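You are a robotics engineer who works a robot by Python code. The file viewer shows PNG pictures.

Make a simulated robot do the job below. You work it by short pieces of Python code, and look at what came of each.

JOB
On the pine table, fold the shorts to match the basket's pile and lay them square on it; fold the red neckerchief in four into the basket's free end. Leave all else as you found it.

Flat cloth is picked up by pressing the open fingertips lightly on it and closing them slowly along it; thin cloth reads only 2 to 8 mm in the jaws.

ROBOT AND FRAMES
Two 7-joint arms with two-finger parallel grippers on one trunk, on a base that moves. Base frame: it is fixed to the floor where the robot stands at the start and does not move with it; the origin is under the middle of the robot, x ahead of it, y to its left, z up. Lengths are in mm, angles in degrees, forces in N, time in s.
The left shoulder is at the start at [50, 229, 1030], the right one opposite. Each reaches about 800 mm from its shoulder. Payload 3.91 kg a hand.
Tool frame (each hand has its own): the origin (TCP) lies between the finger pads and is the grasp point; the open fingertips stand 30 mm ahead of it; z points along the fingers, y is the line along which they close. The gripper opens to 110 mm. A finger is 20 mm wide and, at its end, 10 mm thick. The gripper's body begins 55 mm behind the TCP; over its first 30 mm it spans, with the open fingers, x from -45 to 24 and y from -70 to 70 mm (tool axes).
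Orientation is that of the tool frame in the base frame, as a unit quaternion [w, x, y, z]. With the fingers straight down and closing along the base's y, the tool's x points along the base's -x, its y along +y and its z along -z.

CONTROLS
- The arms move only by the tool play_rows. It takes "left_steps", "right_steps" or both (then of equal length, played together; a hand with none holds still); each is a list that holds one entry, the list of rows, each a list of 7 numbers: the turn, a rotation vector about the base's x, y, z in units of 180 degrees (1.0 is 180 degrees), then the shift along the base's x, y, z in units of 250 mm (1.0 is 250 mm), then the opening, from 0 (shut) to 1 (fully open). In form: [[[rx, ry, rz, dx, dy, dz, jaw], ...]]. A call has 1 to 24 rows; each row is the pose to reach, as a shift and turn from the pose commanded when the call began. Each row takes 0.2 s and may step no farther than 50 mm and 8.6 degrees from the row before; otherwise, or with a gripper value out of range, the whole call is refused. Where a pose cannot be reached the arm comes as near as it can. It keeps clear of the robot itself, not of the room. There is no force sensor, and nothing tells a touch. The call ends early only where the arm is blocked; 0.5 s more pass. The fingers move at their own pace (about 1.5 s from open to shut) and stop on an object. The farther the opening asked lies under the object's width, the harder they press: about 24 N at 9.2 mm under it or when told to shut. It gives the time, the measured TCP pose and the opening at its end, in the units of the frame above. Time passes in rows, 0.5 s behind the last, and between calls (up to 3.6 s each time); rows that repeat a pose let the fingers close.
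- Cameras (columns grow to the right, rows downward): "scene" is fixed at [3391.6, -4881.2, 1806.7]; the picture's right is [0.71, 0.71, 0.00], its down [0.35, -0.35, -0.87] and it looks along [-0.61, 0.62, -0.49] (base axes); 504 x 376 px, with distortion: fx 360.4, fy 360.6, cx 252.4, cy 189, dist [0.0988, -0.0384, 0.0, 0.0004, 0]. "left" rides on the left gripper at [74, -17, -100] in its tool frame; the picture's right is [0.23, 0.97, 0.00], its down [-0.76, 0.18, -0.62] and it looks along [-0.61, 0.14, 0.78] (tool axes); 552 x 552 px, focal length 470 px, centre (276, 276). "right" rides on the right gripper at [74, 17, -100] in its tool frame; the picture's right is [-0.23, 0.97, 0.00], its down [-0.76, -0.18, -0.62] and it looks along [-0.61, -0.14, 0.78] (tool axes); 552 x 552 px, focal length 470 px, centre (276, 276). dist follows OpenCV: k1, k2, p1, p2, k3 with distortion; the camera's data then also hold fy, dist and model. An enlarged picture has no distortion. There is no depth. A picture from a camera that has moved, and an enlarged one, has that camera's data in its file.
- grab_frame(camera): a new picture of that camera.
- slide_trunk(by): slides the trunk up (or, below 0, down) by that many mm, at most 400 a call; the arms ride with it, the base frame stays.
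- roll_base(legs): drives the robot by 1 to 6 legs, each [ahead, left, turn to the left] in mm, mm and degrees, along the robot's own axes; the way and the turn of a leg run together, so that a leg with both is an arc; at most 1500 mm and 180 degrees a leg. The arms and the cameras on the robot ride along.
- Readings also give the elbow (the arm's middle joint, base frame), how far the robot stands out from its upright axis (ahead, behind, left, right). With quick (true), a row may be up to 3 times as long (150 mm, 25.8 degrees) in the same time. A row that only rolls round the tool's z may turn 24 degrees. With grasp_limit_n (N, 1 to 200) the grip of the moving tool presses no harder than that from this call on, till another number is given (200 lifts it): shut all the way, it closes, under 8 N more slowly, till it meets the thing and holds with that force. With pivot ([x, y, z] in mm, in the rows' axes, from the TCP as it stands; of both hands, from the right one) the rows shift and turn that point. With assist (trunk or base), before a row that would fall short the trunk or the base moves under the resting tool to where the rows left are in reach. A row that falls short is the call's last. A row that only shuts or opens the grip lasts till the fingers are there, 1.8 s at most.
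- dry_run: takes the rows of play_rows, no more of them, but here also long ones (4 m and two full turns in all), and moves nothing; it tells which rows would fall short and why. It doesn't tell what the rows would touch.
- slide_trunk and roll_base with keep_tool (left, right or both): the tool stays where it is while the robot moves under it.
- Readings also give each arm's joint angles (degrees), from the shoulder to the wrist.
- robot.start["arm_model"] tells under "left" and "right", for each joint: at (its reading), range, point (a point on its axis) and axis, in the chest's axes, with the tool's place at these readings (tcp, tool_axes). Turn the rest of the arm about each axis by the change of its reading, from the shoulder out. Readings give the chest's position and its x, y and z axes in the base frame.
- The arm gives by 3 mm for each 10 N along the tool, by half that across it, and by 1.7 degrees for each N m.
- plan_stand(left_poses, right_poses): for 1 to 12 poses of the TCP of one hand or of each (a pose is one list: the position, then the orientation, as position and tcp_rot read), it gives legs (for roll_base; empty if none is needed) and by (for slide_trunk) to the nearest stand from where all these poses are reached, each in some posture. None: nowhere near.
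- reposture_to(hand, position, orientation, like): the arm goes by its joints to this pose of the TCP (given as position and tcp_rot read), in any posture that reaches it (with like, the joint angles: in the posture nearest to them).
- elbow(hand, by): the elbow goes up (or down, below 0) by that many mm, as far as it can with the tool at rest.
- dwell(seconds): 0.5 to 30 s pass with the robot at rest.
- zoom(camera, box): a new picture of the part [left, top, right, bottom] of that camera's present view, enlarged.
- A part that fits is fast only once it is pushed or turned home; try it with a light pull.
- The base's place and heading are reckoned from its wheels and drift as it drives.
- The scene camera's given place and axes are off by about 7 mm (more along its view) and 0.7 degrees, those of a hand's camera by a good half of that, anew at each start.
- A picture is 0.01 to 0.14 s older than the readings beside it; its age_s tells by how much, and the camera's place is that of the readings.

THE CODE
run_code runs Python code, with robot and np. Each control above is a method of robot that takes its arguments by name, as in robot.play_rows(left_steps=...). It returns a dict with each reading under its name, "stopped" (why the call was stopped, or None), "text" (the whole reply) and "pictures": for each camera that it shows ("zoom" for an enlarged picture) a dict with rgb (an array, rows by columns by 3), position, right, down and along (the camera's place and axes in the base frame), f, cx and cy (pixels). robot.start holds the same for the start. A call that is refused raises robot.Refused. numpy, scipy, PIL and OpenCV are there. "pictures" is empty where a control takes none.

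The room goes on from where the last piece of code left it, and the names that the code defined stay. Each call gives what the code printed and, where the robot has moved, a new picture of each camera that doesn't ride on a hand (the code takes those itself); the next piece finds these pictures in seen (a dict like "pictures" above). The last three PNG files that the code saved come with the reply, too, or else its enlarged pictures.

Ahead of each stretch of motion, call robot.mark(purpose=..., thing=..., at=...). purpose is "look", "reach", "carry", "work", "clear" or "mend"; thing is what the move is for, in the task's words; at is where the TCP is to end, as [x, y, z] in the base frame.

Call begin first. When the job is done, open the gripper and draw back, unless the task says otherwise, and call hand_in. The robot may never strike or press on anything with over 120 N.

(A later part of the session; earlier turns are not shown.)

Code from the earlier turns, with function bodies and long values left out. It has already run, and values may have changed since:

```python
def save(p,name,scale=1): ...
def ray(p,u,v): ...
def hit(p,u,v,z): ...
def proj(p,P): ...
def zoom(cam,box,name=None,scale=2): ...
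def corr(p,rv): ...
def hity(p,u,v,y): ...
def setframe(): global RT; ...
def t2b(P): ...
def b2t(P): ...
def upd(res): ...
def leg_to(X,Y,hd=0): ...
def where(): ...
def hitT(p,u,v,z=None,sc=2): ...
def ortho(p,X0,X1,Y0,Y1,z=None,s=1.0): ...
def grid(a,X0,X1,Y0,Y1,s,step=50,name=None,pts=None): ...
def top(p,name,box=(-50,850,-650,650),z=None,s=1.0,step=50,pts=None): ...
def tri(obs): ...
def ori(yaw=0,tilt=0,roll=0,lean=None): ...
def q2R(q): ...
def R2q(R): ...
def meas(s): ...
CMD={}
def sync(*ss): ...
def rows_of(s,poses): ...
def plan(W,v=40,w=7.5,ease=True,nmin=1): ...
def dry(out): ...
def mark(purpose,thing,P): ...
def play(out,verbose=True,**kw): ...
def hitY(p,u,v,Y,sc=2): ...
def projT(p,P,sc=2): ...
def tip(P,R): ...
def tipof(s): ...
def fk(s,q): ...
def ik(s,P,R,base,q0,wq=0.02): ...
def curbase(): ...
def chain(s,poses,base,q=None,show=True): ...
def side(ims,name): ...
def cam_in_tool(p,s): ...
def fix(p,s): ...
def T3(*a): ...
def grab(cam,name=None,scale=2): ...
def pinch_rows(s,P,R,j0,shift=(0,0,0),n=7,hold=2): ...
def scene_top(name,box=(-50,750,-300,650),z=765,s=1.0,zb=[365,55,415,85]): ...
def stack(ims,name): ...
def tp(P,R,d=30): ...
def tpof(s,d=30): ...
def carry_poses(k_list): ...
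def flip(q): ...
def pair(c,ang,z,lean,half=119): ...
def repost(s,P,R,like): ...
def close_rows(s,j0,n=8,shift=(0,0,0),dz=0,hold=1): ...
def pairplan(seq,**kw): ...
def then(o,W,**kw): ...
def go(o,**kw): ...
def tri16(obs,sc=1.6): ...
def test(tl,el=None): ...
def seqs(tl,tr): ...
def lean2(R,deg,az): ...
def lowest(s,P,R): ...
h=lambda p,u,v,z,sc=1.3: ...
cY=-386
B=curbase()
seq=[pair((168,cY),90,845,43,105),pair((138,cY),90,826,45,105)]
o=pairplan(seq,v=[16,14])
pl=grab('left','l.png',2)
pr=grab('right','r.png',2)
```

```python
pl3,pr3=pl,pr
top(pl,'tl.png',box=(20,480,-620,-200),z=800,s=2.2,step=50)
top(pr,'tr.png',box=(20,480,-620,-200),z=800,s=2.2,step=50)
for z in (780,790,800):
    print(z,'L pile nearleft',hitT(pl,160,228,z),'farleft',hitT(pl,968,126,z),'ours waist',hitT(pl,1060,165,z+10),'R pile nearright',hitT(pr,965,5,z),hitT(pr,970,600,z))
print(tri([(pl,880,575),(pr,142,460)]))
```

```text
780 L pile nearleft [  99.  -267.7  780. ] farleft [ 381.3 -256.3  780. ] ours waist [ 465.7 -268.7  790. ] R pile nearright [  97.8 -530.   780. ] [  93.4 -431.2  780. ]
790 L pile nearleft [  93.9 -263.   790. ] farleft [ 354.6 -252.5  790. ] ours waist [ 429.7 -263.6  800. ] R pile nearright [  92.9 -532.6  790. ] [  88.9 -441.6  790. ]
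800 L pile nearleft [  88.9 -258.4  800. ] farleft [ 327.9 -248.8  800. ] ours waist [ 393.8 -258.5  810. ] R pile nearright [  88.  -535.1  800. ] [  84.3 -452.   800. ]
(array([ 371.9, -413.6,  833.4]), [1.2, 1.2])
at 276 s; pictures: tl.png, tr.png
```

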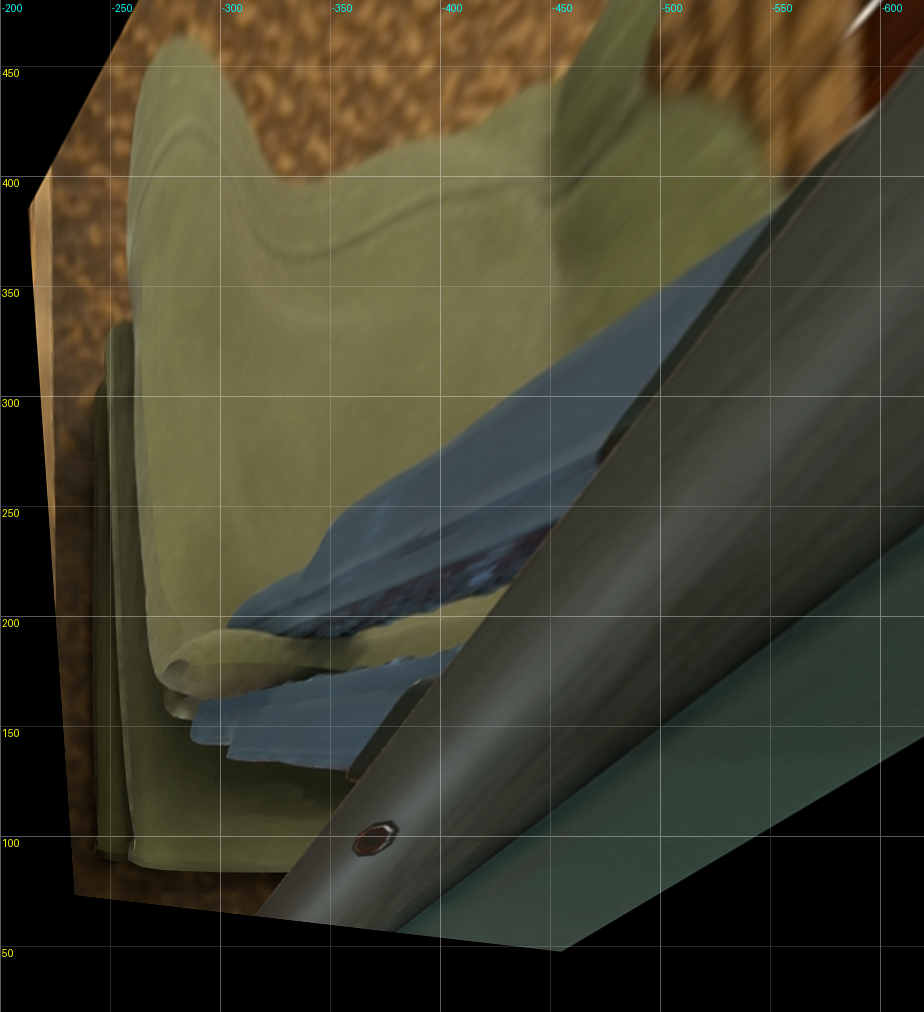

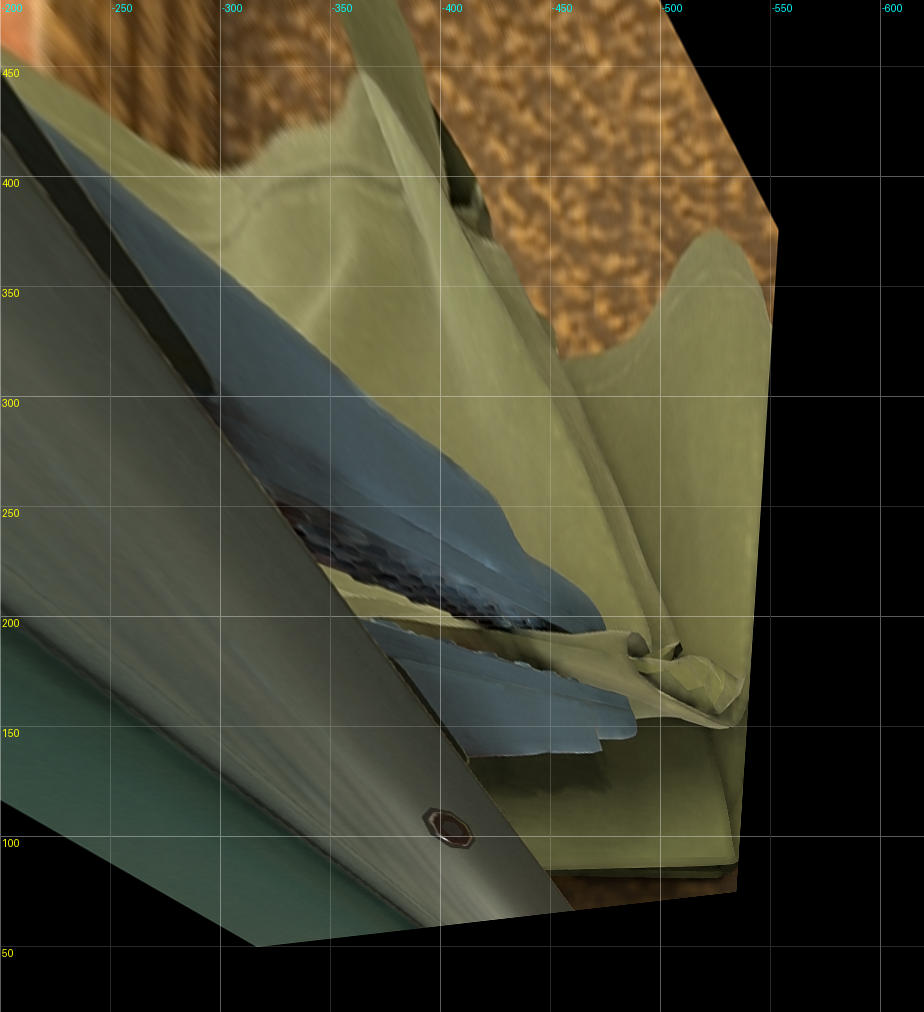

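```python
cY=-383
def pj(p,j): return tuple((a[0],a[1],j) for a in p)
o=pairplan([pair((119,cY),90,815,45,105)],v=9)
r=go(o)
mark('clear','shorts',(200,-230,1050))
o={s:[(CMD[s][0]+[0,0,0.3*k],CMD[s][1],0.09*k) for k in (1,2,3)] for s in ('left','right')}
seq=[pj(pair((102,cY),90,822,43,105),0.27),pj(pair((86,cY),90,838,37,105),0.27),pj(pair((90,cY),90,890,22,108),0.4),pj(pair((205,-395),90,1020,3,150),1.0)]
o=then(o,{'left':[p[0] for p in seq],'right':[p[1] for p in seq]},v=[10,12,25,40])
d=dry(o)
B=curbase()
for i,s in enumerate(('left','right')): chain(s,[p[i] for p in seq],B)
```

```text
4 rows; every row is in reach
left [  97.2 -278.7  836.4] err [-0.6 -0.7  0.2] rot 0.2 w 8.0 j [84.5, 20.7, -111.6, 128.0, 29.5, -93.5, 25.2] elb [  46.7   -3.4 1055.1]
right [  98.1 -488.6  836.9] err [ 0.3 -0.6  0.7] rot 0.4 w 7.8 j [76.4, 51.1, -106.8, 139.4, 18.0, -84.0, 9.6] elb [ -42.4 -782.2 1036.1]
15 rows; right hand would fall short: row 7 (row 7: joint 4 at its end (1 is at the shoulder); short by 12.0 mm and 3.0 degrees; another posture of the arm reaches the last pose; with assist the robot looks for a place from which the rows are in reach)
left [  81.5 -278.   843.9] q [  85.   21. -110.  132.   32.  -96.   26.] err 0.0 0.0 elb [  51.3   -3.9 1056.3]
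left [  67.9 -278.   862. ] q [  86.   22. -105.  133.   42.  -96.   24.] err 0.0 0.0 elb [  50.5    1.6 1066.9]
left [  78.8 -275.   917.8] q [ 91.  27. -90. 127.  69. -94.  10.] err 0.0 0.0 elb [  43.1   23.6 1095. ]
left [ 203.4 -245.  1050. ] q [  99.   22.  -75.   83.   94. -107.  -28.] err 0.0 0.0 elb [  48.    -0.9 1141.4]
right [  81.5 -488.   843.9] q [  77.   51. -106.  143.   21.  -87.   10.] err 0.0 0.0 elb [ -38.1 -783.5 1037.7]
right [  67.9 -488.   862. ] q [  84.   51. -105.  144.   35.  -87.    9.] err 5.2 0.4 elb [ -31.5 -782.  1063.3]
right [  78.8 -491.   917.8] q [ 93.  52. -93. 138.  69. -87.  -4.] err 0.0 0.0 elb [ -36.9 -788.3 1101.9]
right [ 203.4 -545.  1050. ] q [ 102.   42.  -81.   90.   97. -106.  -41.] err 0.0 0.0 elb [  -6.1 -749.5 1146.2]
at 278 s; pictures: scene
```

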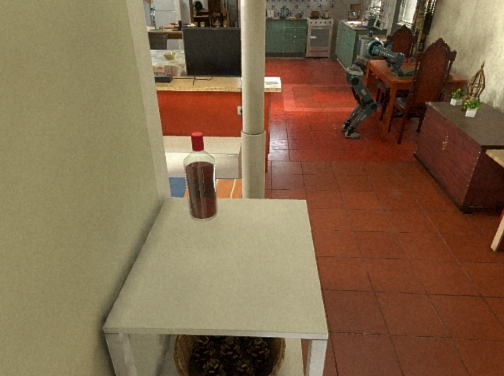

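```python
o={s:[(CMD[s][0]+[0,0,0.3*k],CMD[s][1],0.09*k) for k in (1,2,3)] for s in ('left','right')}
seq=[pj(pair((102,cY),90,822,40,105),0.27),pj(pair((88,cY),90,838,30,105),0.29),pj(pair((92,cY),90,890,17,106),0.4),pj(pair((175,-345),90,1010,3,135),1.0)]
o=then(o,{'left':[p[0] for p in seq],'right':[p[1] for p in seq]},v=[10,12,25,40])
r=go(o)
z=zoom('scene',[380,52,440,90],'z.png',2)
pl=grab('left','l.png',2); pr=grab('right','r.png',2)
```

```text
14 rows; every row is in reach
left [ 172.8 -210.4 1040.4] err [-0.6 -0.4  0.4] rot 0.2 w 110.0 j [101.1, 30.1, -79.6, 93.1, 98.2, -103.9, -25.7] elb [  24.1   43.8 1148. ]
right [ 172.7 -480.  1040.2] err [-0.7 -0.   0.2] rot 0.3 w 109.8 j [103.0, 37.1, -82.1, 95.9, 99.7, -103.0, -29.1] elb [   7.7 -724.8 1152.1]
at 287 s; pictures: scene, z.png, l.png, r.png
```

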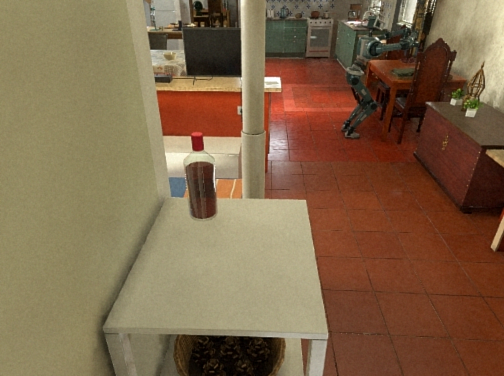

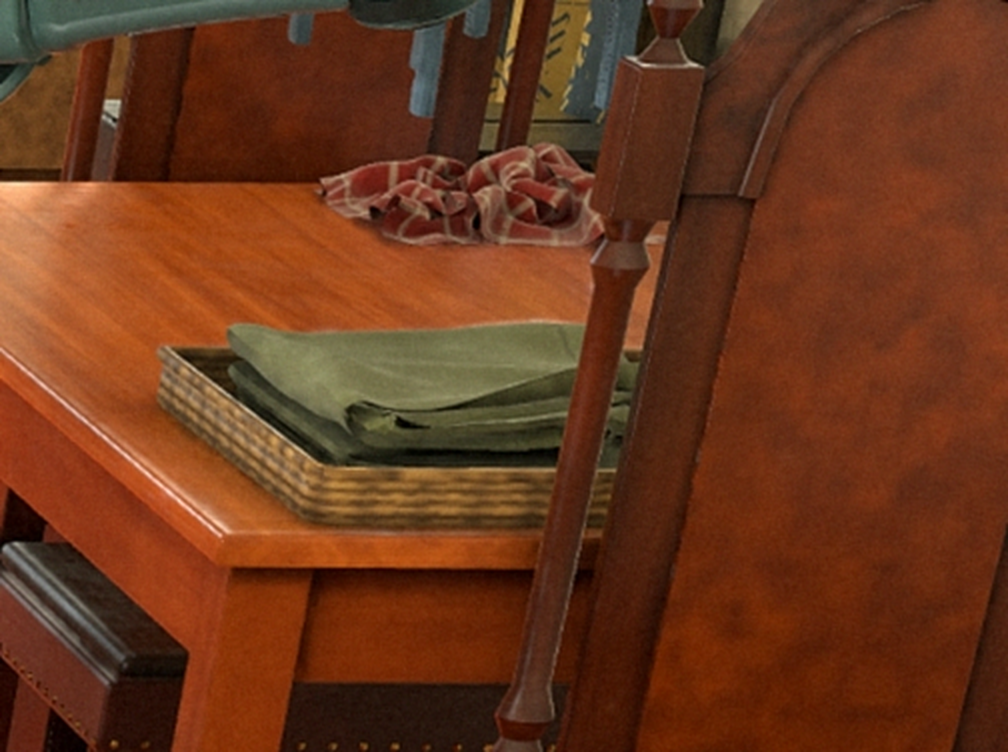

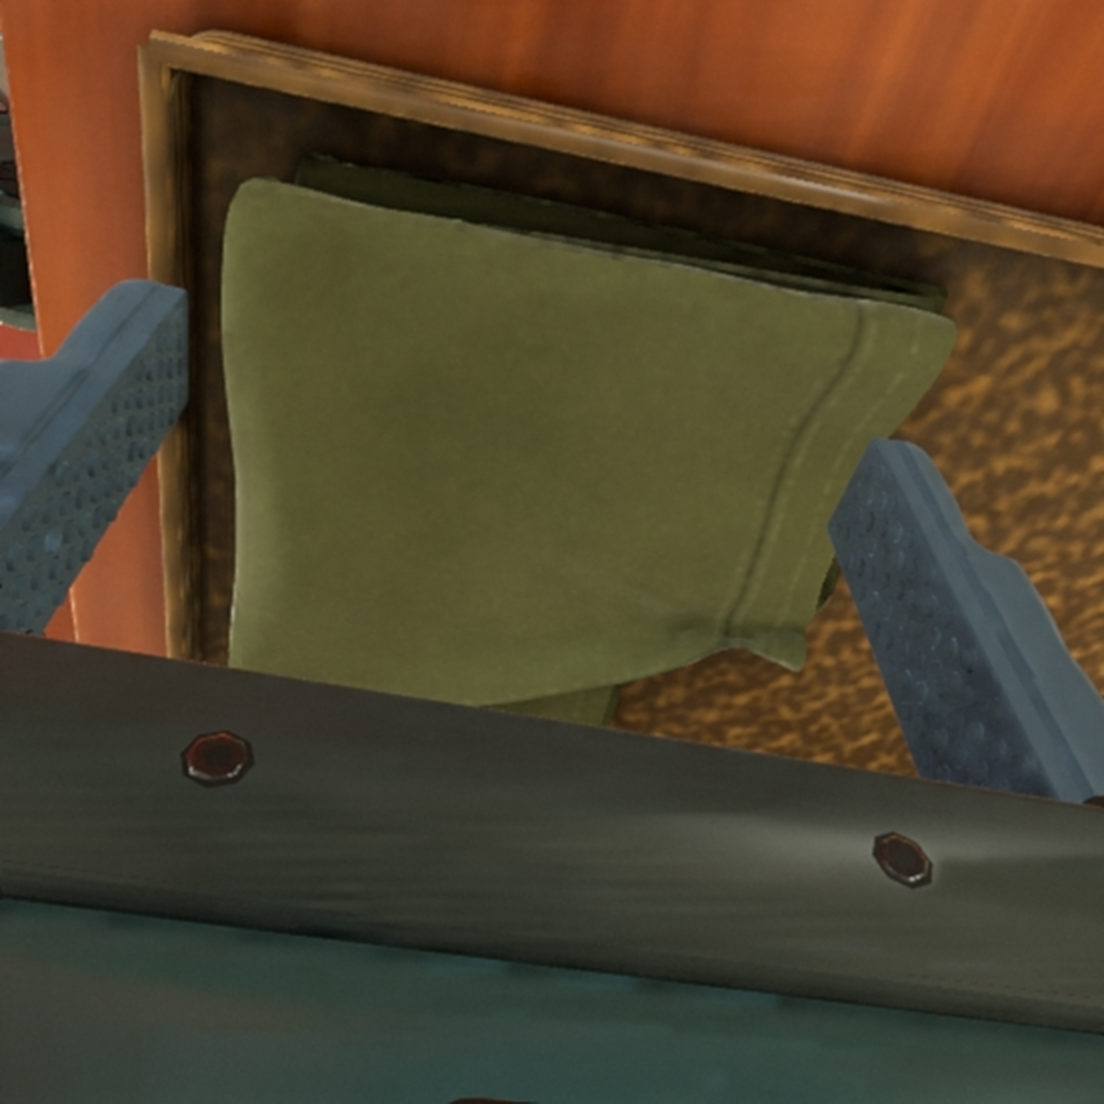

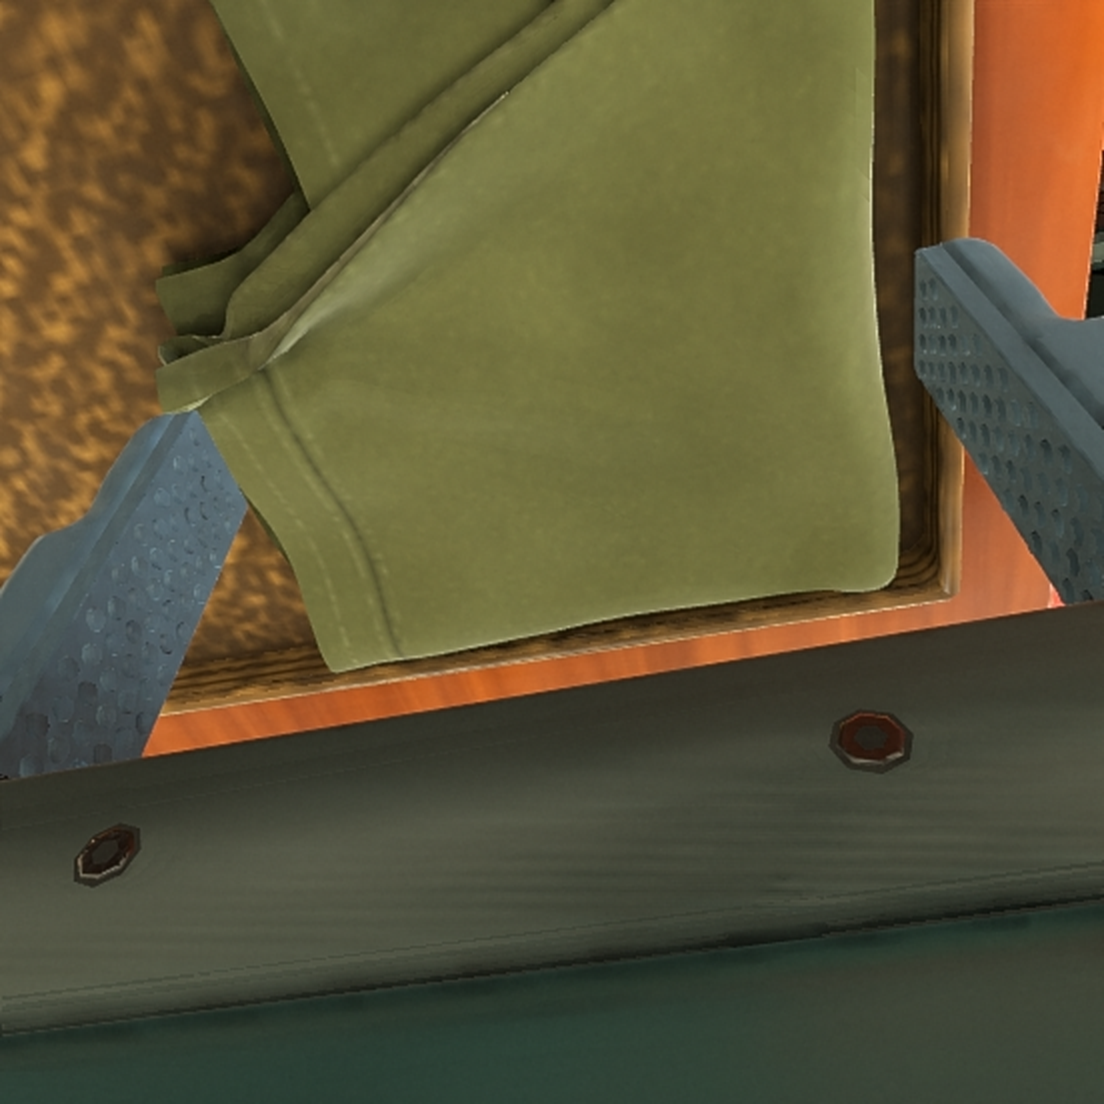

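```python
pl4,pr4=pl,pr
top(pl,'tl.png',box=(20,480,-620,-200),z=812,s=2.2,step=50)
top(pr,'tr.png',box=(20,480,-620,-200),z=812,s=2.2,step=50)
print('nearleft',tri([(pl,240,183),(pr,890,585)]))
print('farleft',tri([(pl,955,325),(pr,335,670)]))
print('tab tip',tri([(pl,803,668),(pr,163,412)]))
print('tab base',tri([(pl,728,642),(pr,268,368)]))
z=zoom('right',[40,80,240,280],'z.png',2)
```

```text
nearleft (array([  87.9, -254.6,  822.6]), [2.3, 2.3])
farleft (array([ 348.8, -250.2,  824.3]), [1.0, 1.0])
tab tip (array([ 347.7, -411.8,  847.4]), [2.4, 2.4])
tab base (array([ 311.8, -413.9,  833.7]), [5.1, 5.1])
at 287 s; pictures: tl.png, tr.png, z.png
```

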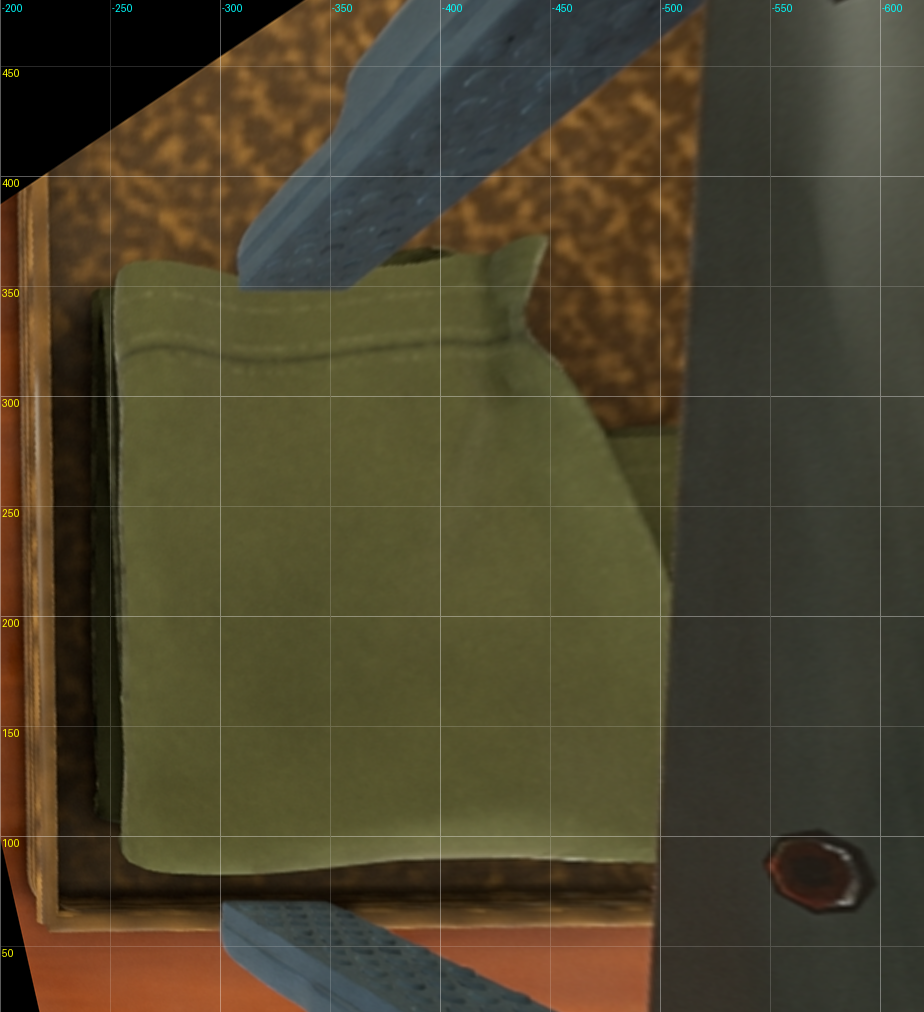

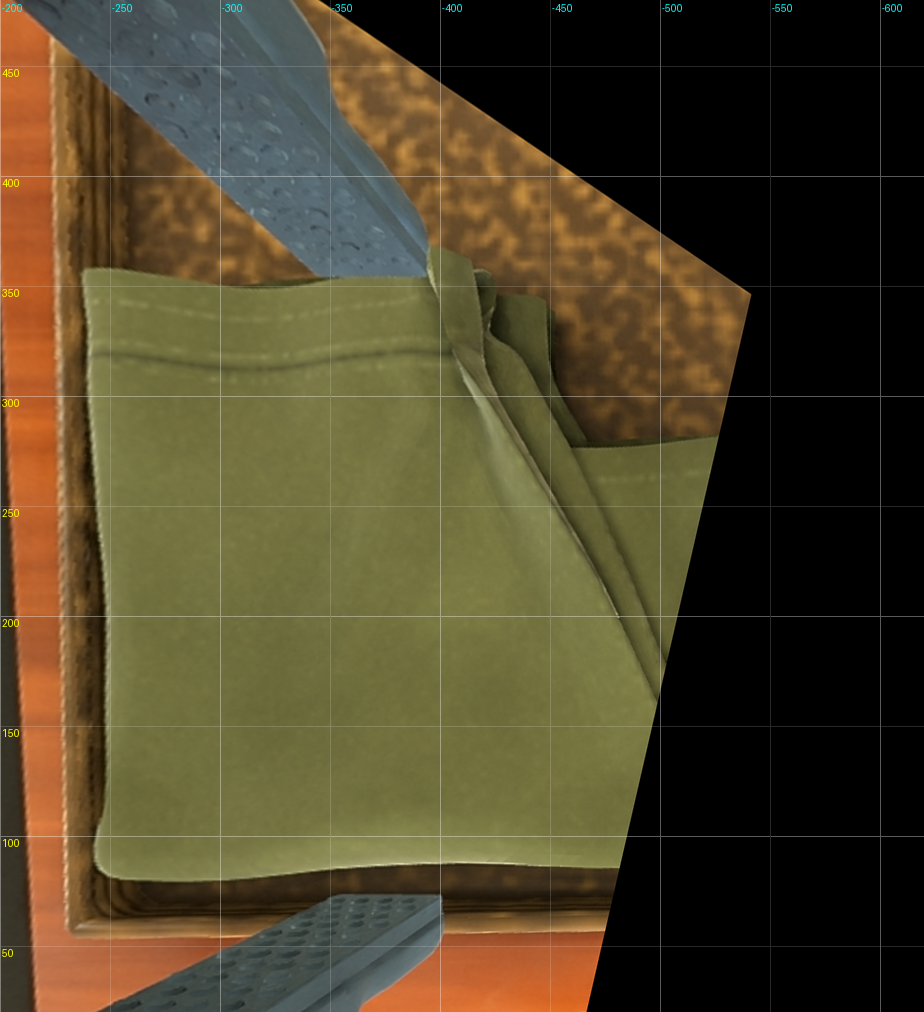

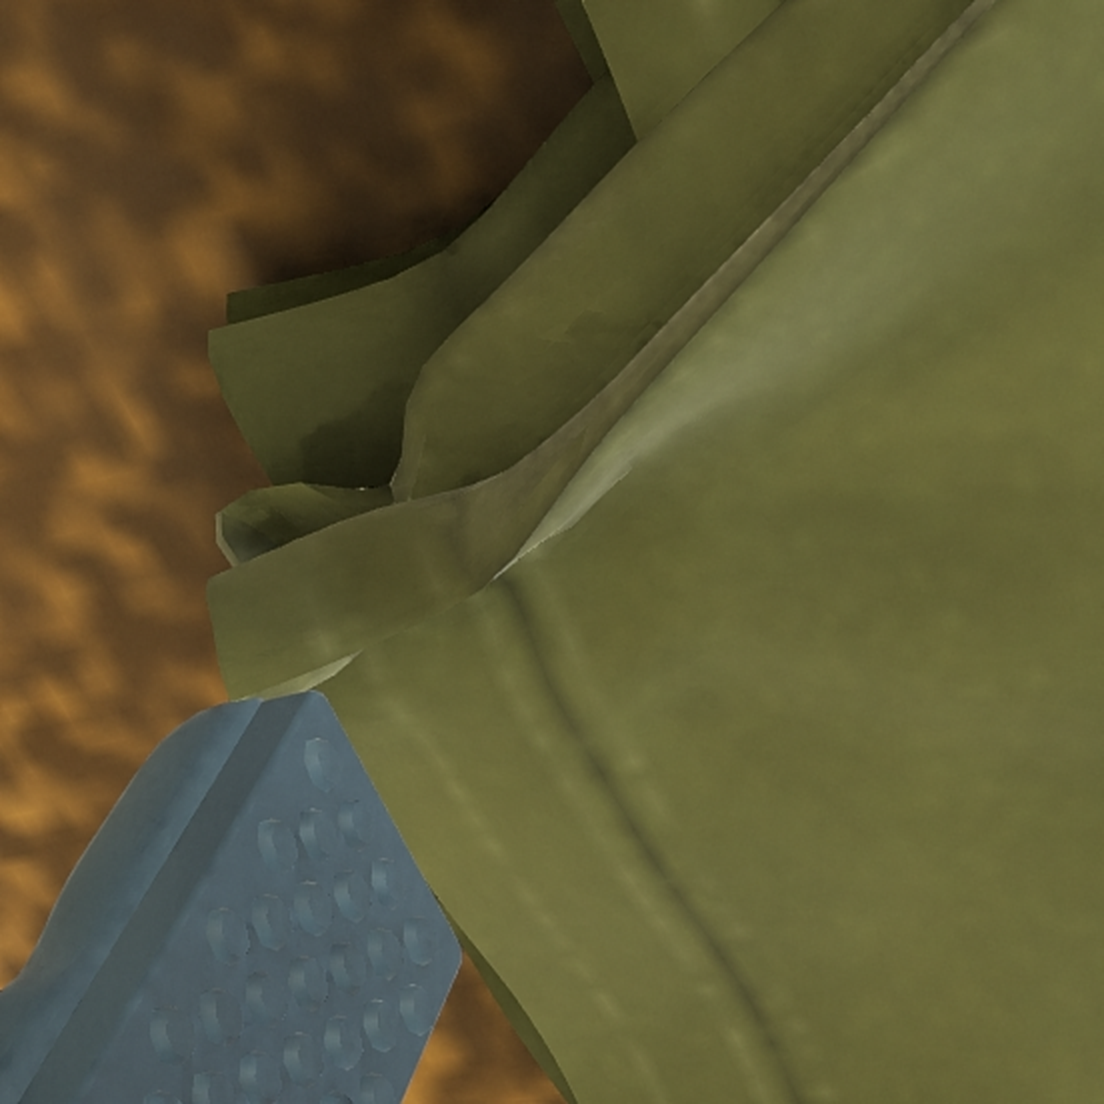

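```python
RS=ori(90,22,lean=(14,0))
seq=[(tip((290,-400,930),RS),RS,0.4),(tip((333,-372,850),RS),RS,0.12)]
more=[(tip((335,-385,818),RS),RS,0.12),(tip((335,-425,810),RS),RS,0.12),(tip((335,-428,798),RS),RS,0.12)]
chain('right',seq+more,curbase())
for a in more: print(lowest('right',a[0],a[1]))
mark('work','shorts',more[-1][0])
o=plan({'right':seq},v=[42,28])
r=go(o)
pr=grab('right','r.png',2); pl=grab('left','l.png',2)
```

```text
right [ 282.4 -402.   960.6] q [ 89.  30. -80.  81.  91. -73. -42.] err 0.0 0.0 elb [  37.3 -691.  1087.3]
right [ 325.4 -374.   880.6] q [ 82.  20. -83.  64.  88. -66. -50.] err 0.0 0.0 elb [  54.  -640.3 1051.4]
right [ 327.4 -387.   848.6] q [ 79.  21. -84.  63.  88. -63. -53.] err 0.0 0.0 elb [  50.  -645.3 1036. ]
right [ 327.4 -427.   840.6] q [ 78.  26. -83.  65.  89. -63. -56.] err 0.0 0.0 elb [  39.9 -671.4 1031.9]
right [ 327.4 -430.   828.6] q [ 77.  26. -83.  64.  89. -62. -57.] err 0.0 0.0 elb [  38.5 -671.6 1026.3]
(array([ 249.3, -429.8,  872.4]), array([ 283.3, -503. ,  880.5]))
(array([ 249.3, -469.8,  864.4]), array([ 283.3, -543. ,  872.5]))
(array([ 249.3, -472.8,  852.4]), array([ 283.3, -546. ,  860.5]))
9 rows; every row is in reach
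right [ 325.2 -374.2  880.7] err [-0.2 -0.3  0.1] rot 0.2 w 13.5 j [83.1, 19.6, -83.8, 63.2, 90.0, -65.6, -50.8] elb [  52.  -638.6 1052. ]
at 289 s; pictures: scene, r.png, l.png
```

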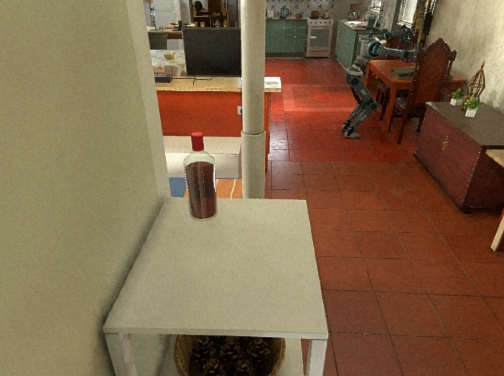

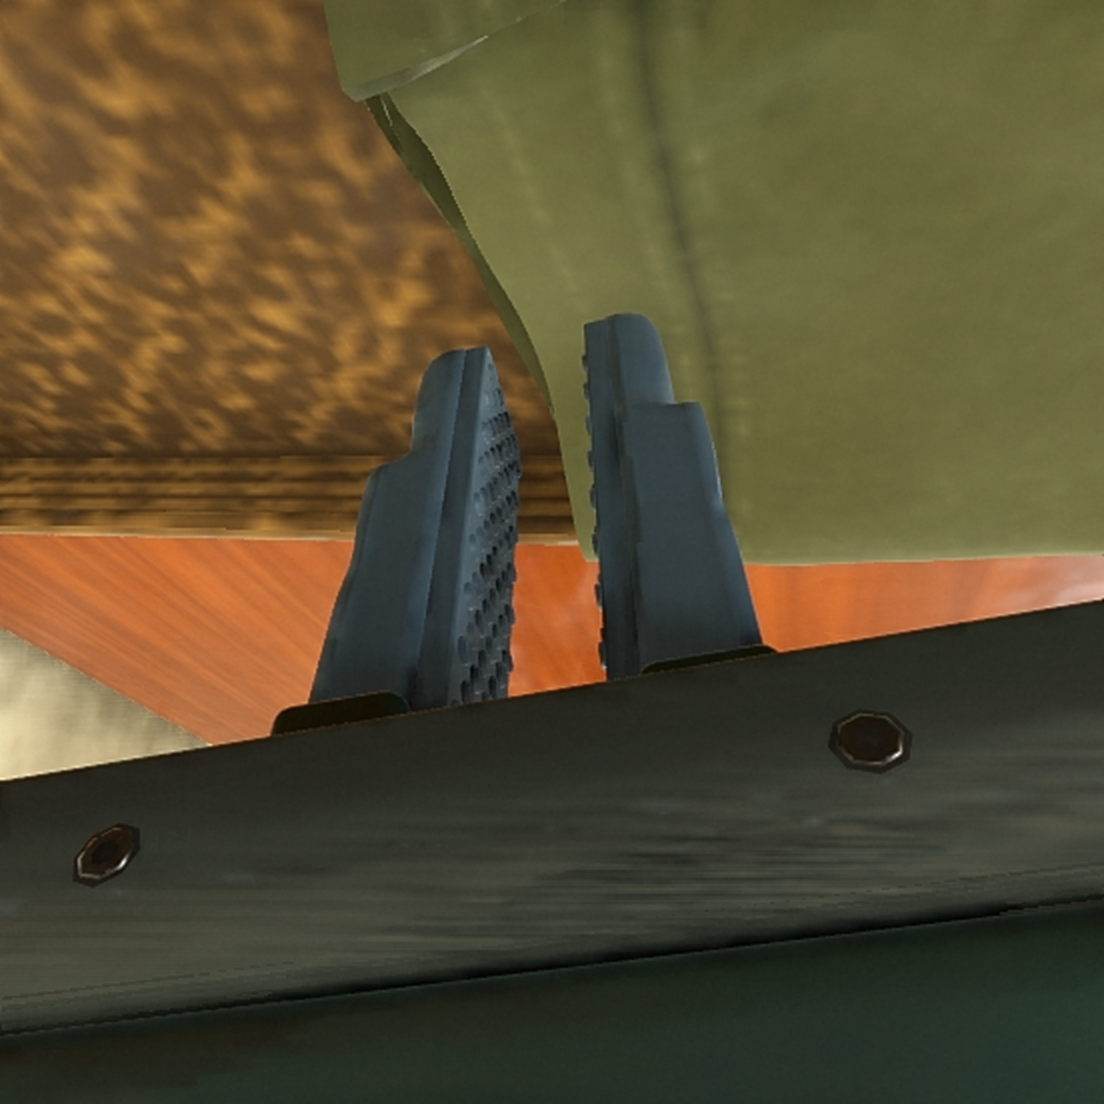

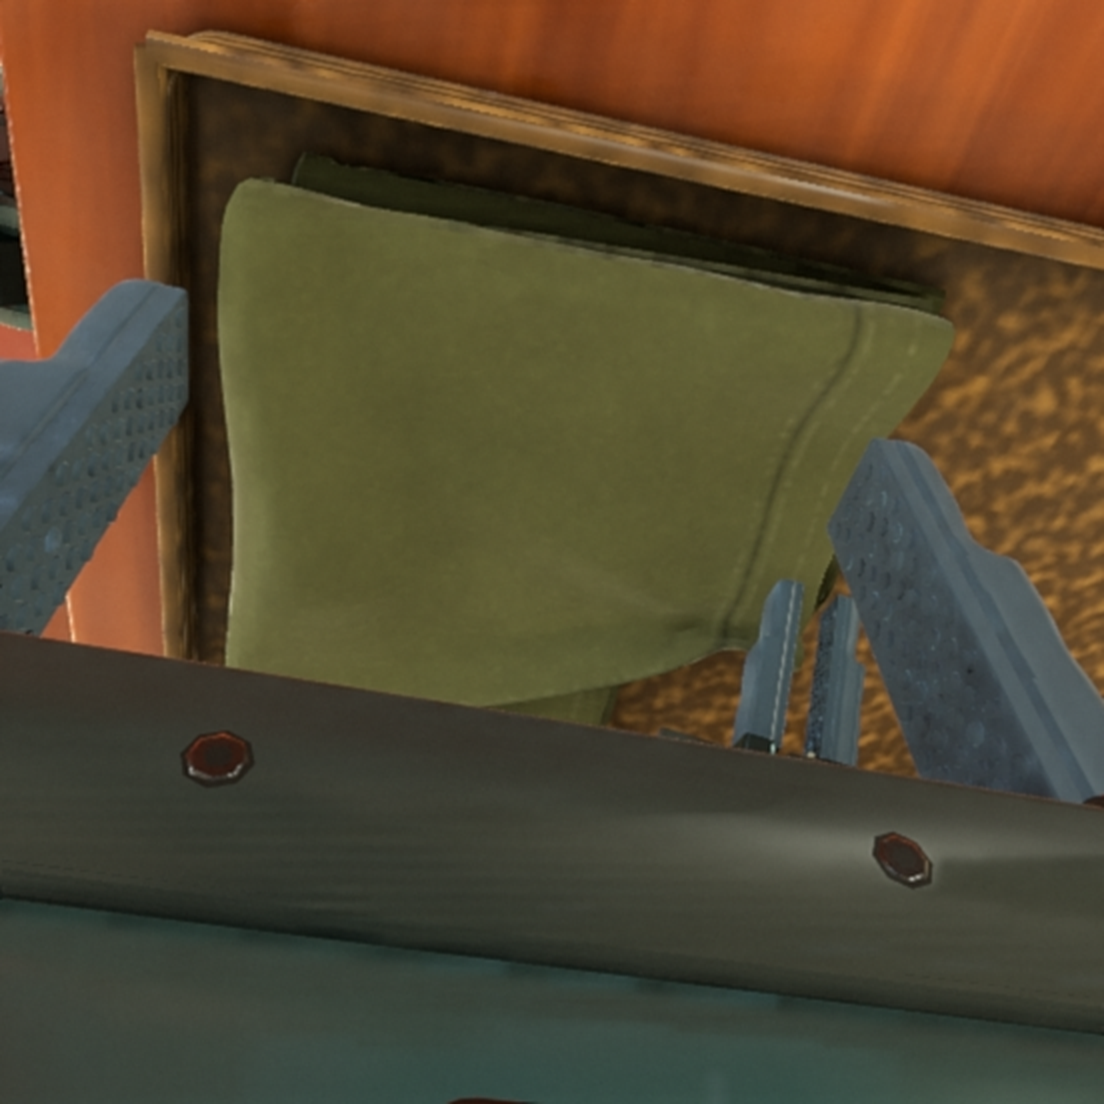

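```python
print('tab tip',tri([(pr4,163,412),(pr,357,100)]))
print('tab crease pt',tri([(pr4,210,398),(pr,490,37)]))
print('farleft',tri([(pr4,335,670),(pr,585,562)]))
print('farleft seam',tri([(pr4,402,657),(pr,760,560)]))
```

```text
tab tip (array([ 343.6, -413.5,  851. ]), [1.1, 1.1])
tab crease pt (array([ 333.6, -407.4,  833.5]), [0.4, 0.4])
farleft (array([ 350.5, -248.9,  824.1]), [2.3, 2.3])
farleft seam (array([ 306. , -262. ,  831.6]), [2.2, 2.2])
at 289 s; pictures: none, as the robot has not moved
```

```python
seq=[(tip((334,-392,832),RS),RS,0.12),(tip((334,-422,822),RS),RS,0.12),(tip((334,-430,801),RS),RS,0.12)]
o=plan({'right':seq},v=[12,10,7])
r=go(o)
pl=grab('left','l.png',2); pr=grab('right','r.png',2)
```

```text
10 rows; every row is in reach
right [ 325.4 -431.   840. ] err [-0.9  0.9  8.4] rot 0.8 w 13.0 j [77.7, 26.4, -82.3, 64.7, 89.9, -62.8, -57.6] elb [  35.  -673.4 1027. ]
at 291 s; pictures: scene, l.png, r.png
```

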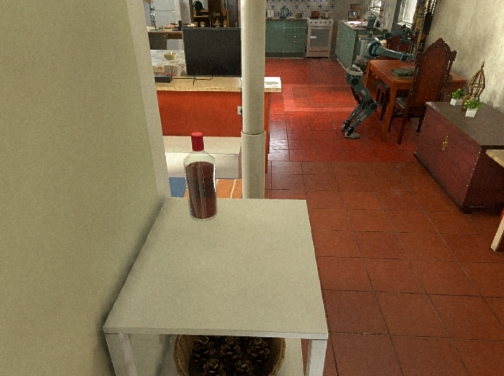

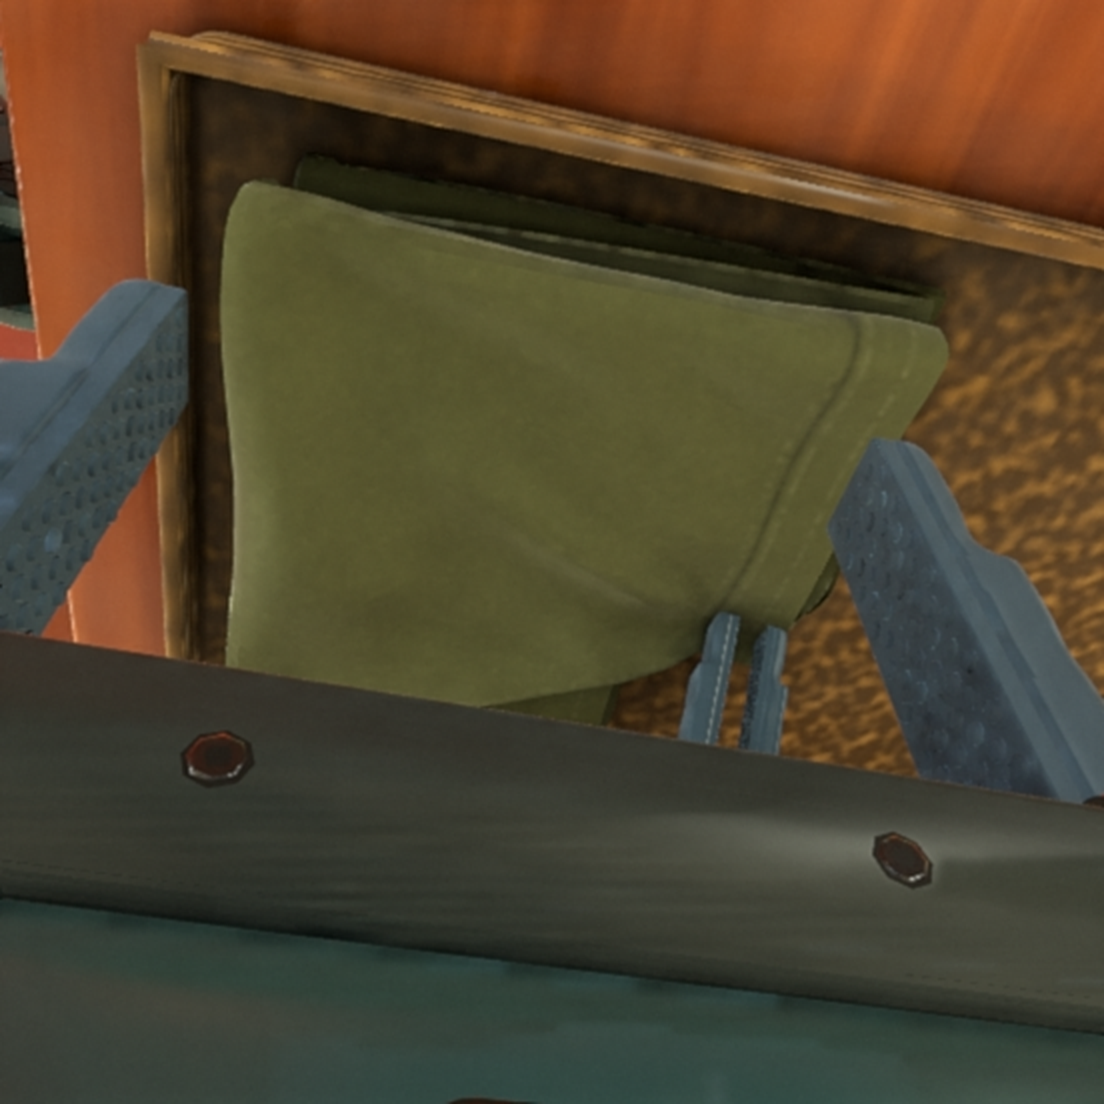

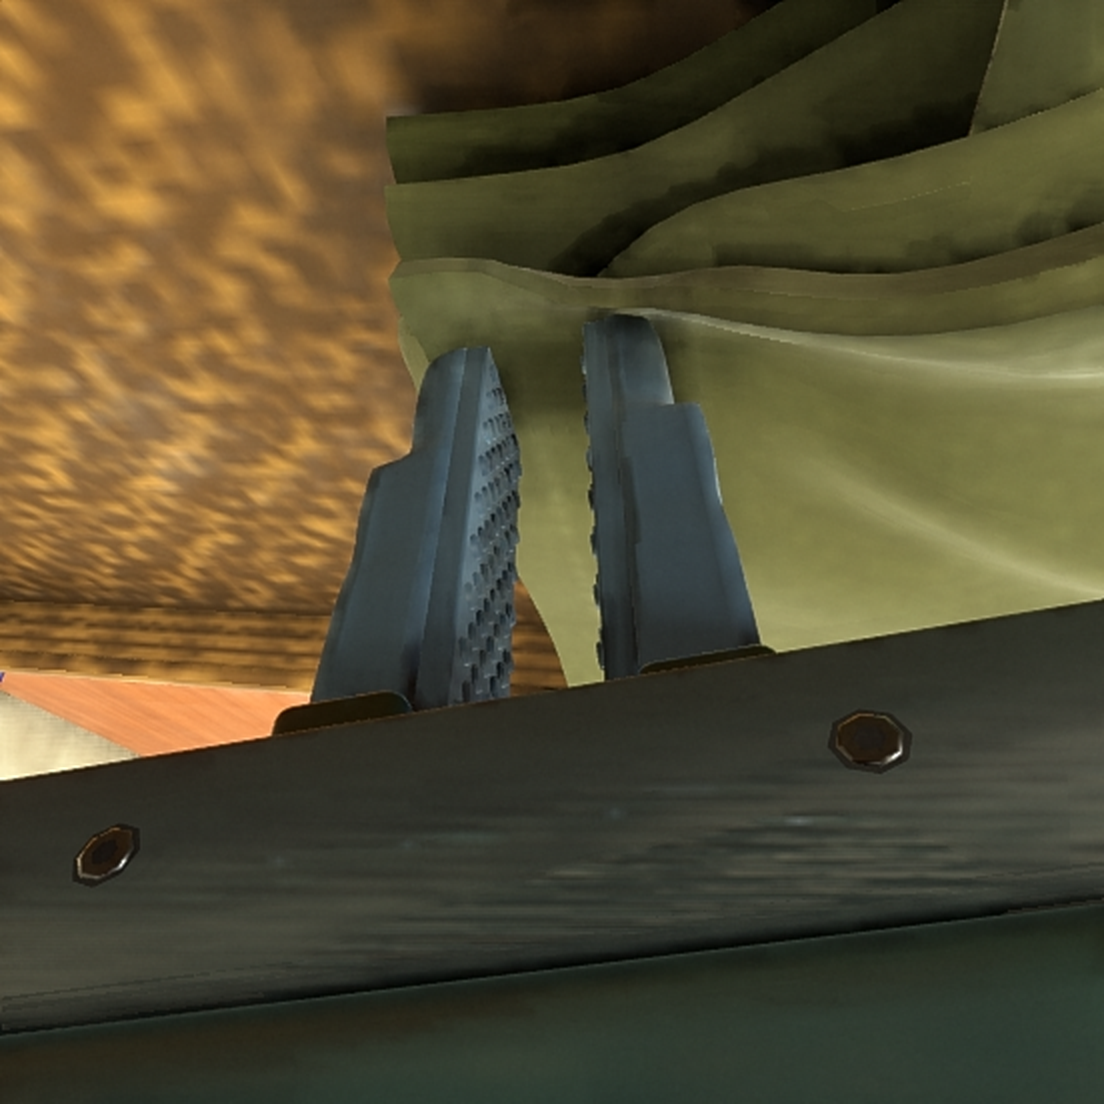

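```python
mark('clear','shorts',(290,-420,940))
o=plan({'right':[(tip((332,-431,835),RS),RS,0.12),(tip((290,-425,910),RS),RS,0.4)]},v=[20,35])
r=go(o)
pl=grab('left','l.png',2); pr=grab('right','r.png',2)
z=zoom('scene',[380,52,440,90],'z.png',2)
```

```text
6 rows; every row is in reach
right [ 281.6 -427.   940.2] err [-0.7 -0.  -0.4] rot 0.2 w 44.0 j [86.5, 33.2, -80.3, 81.4, 91.1, -71.9, -45.1] elb [  24.9 -706.6 1074. ]
at 293 s; pictures: scene, l.png, r.png, z.png
```

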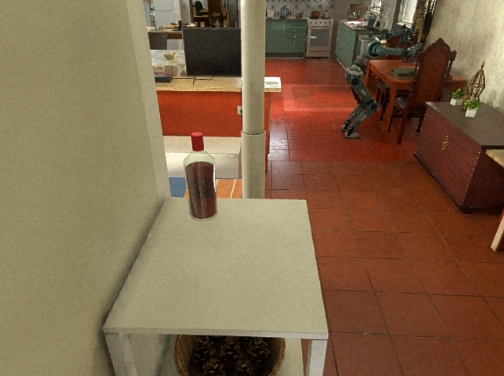

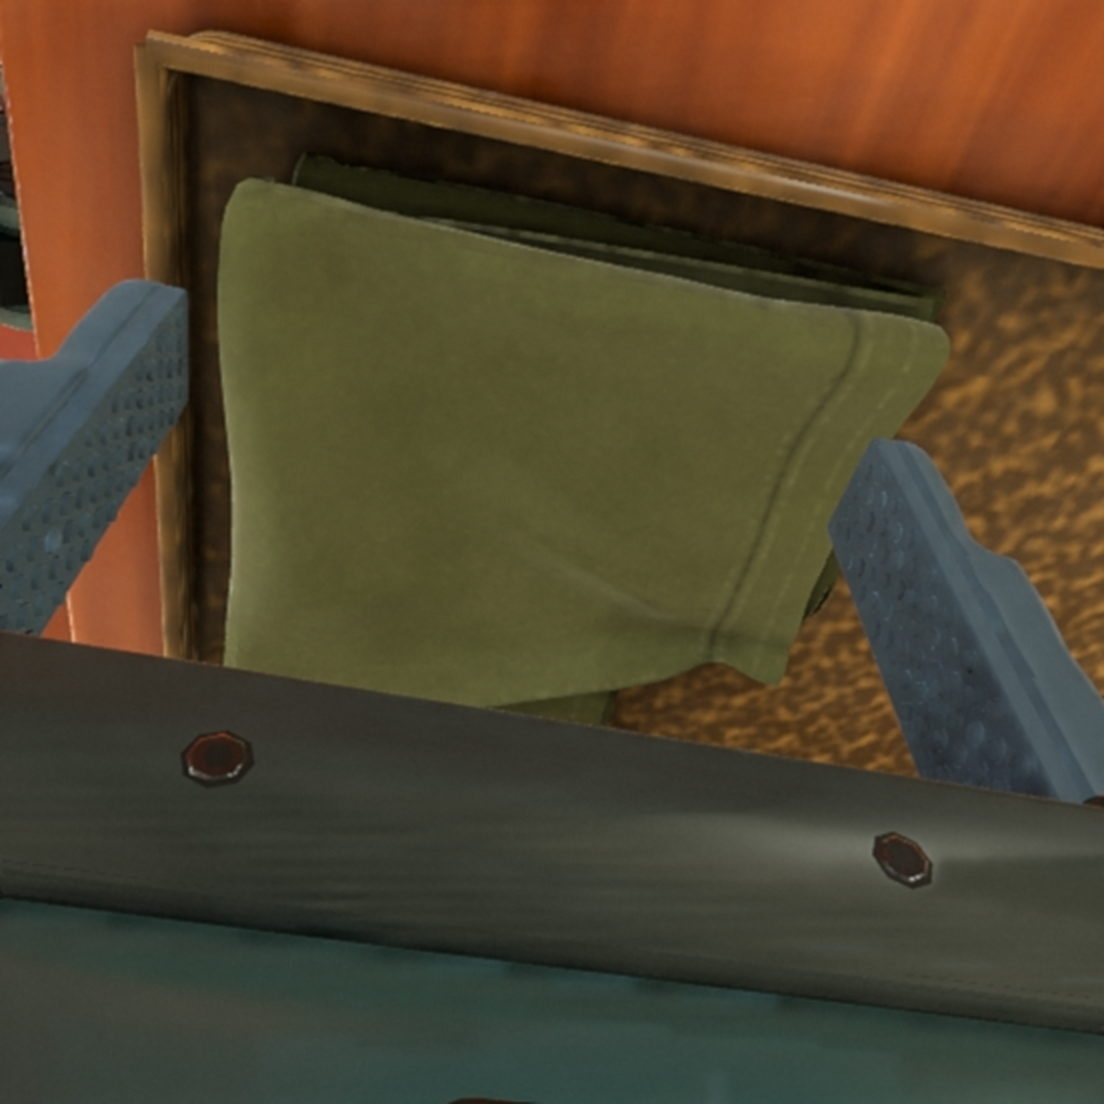

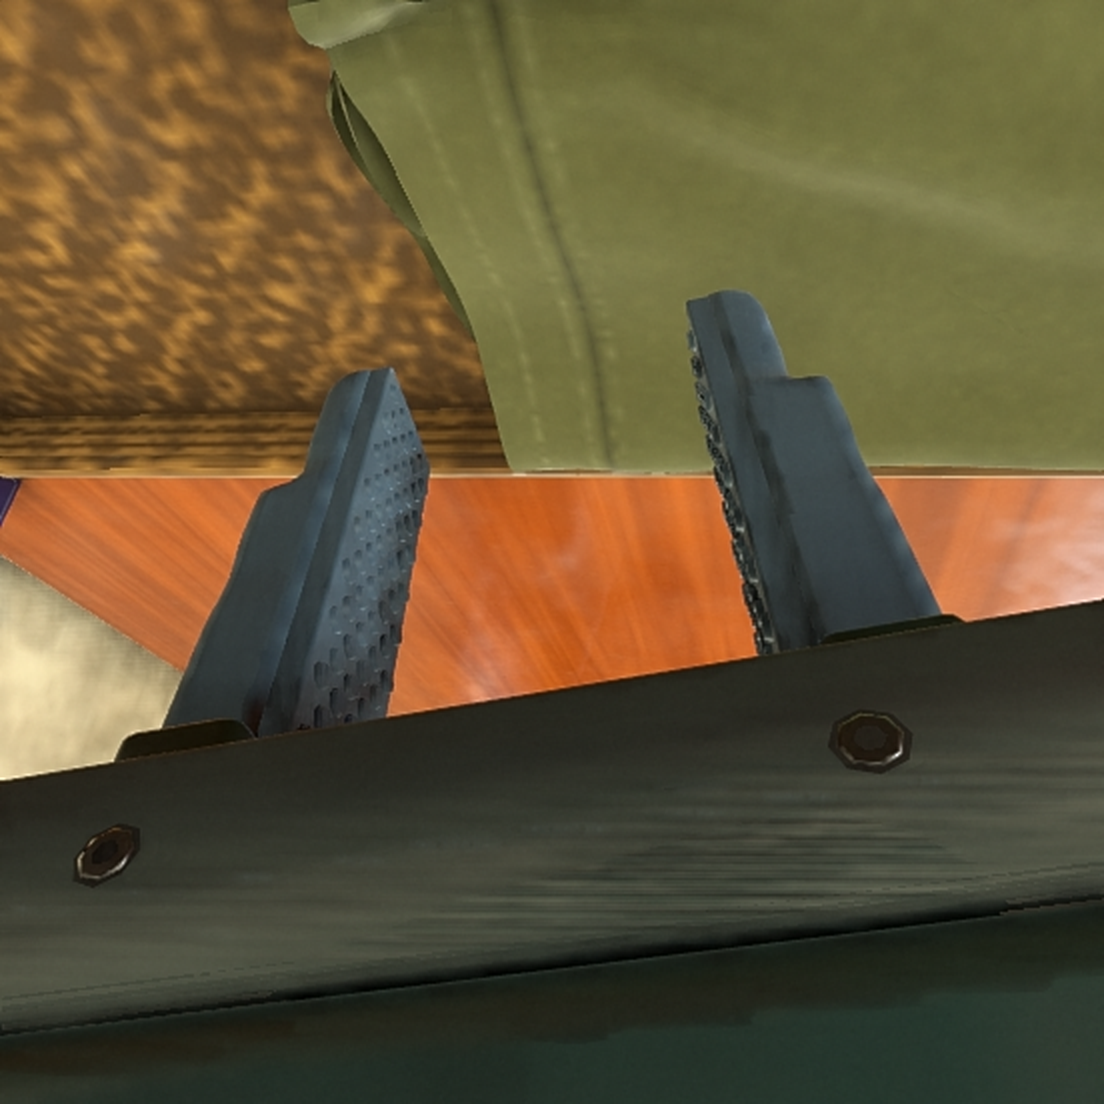

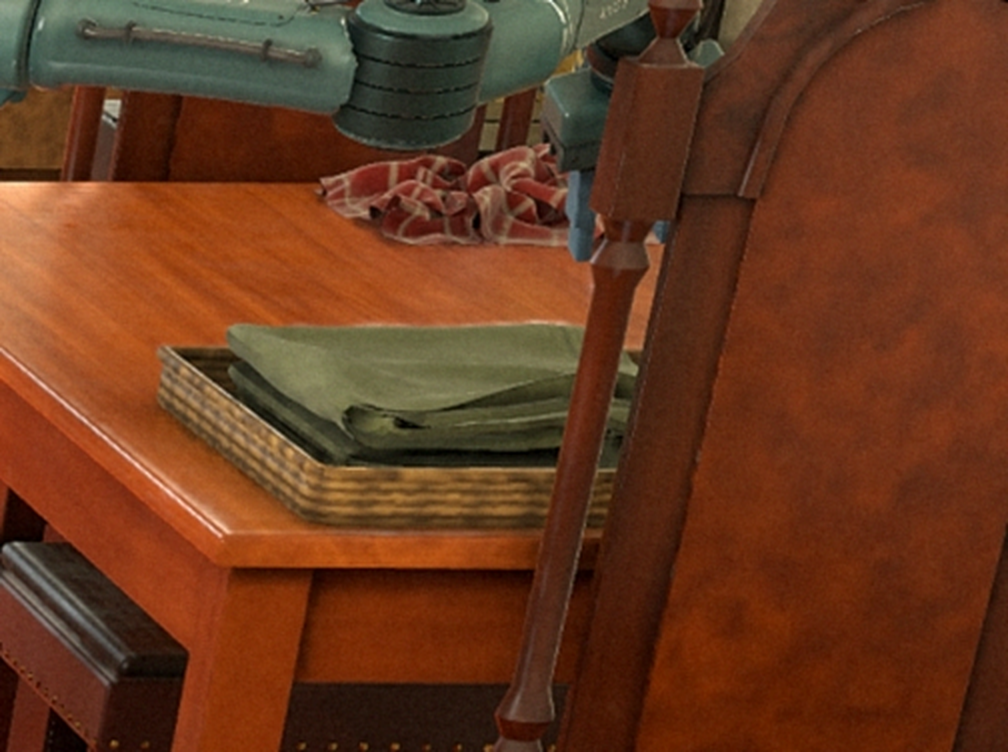

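```python
print(tri([(pl,780,682),(pr,325,48)]))
b=curbase(); B=(-178,140,0,b[3])
PL=np.array([300,400,1040.]); RL=ori(5,10); PR=np.array([255,150,1020.]); RR=ori(55,14)
off=np.array([b[0]-B[0],b[1]-B[1],0])
ql=chain('left',[(PL+off,RL)],b); qr=chain('right',[(PR+off,RR)],b)
chain('left',[(PL,RL)],B,ql); chain('right',[(PR,RR)],B,qr)
o=plan({'left':[(PL+off,RL,1.0)],'right':[(PR+off,RR,1.0)]},v=40)
d=dry(o)
```

```text
(array([ 344.4, -427.9,  841.9]), [2.5, 2.5])
left [ 185.4  -66.5 1040. ] q [ 103.   53.  -82.  101.   93. -101.   53.] err 0.0 0.0 elb [ -45.9  137.7 1136.8]
right [ 140.4 -316.5 1020. ] q [102.  20. -83.  99.  97. -86.  26.] err 0.0 0.0 elb [  48.4 -643.1 1153.5]
left [ 300.  400. 1040.] q [ 103.   53.  -82.  101.   93. -101.   53.] err 0.0 0.0 elb [  68.9  604.3 1136.7]
right [ 255.  150. 1020.] q [102.  20. -83.  99.  97. -86.  26.] err 0.0 0.0 elb [ 162.7 -176.6 1153.5]
14 rows; every row is in reach
at 293 s; pictures: scene
```

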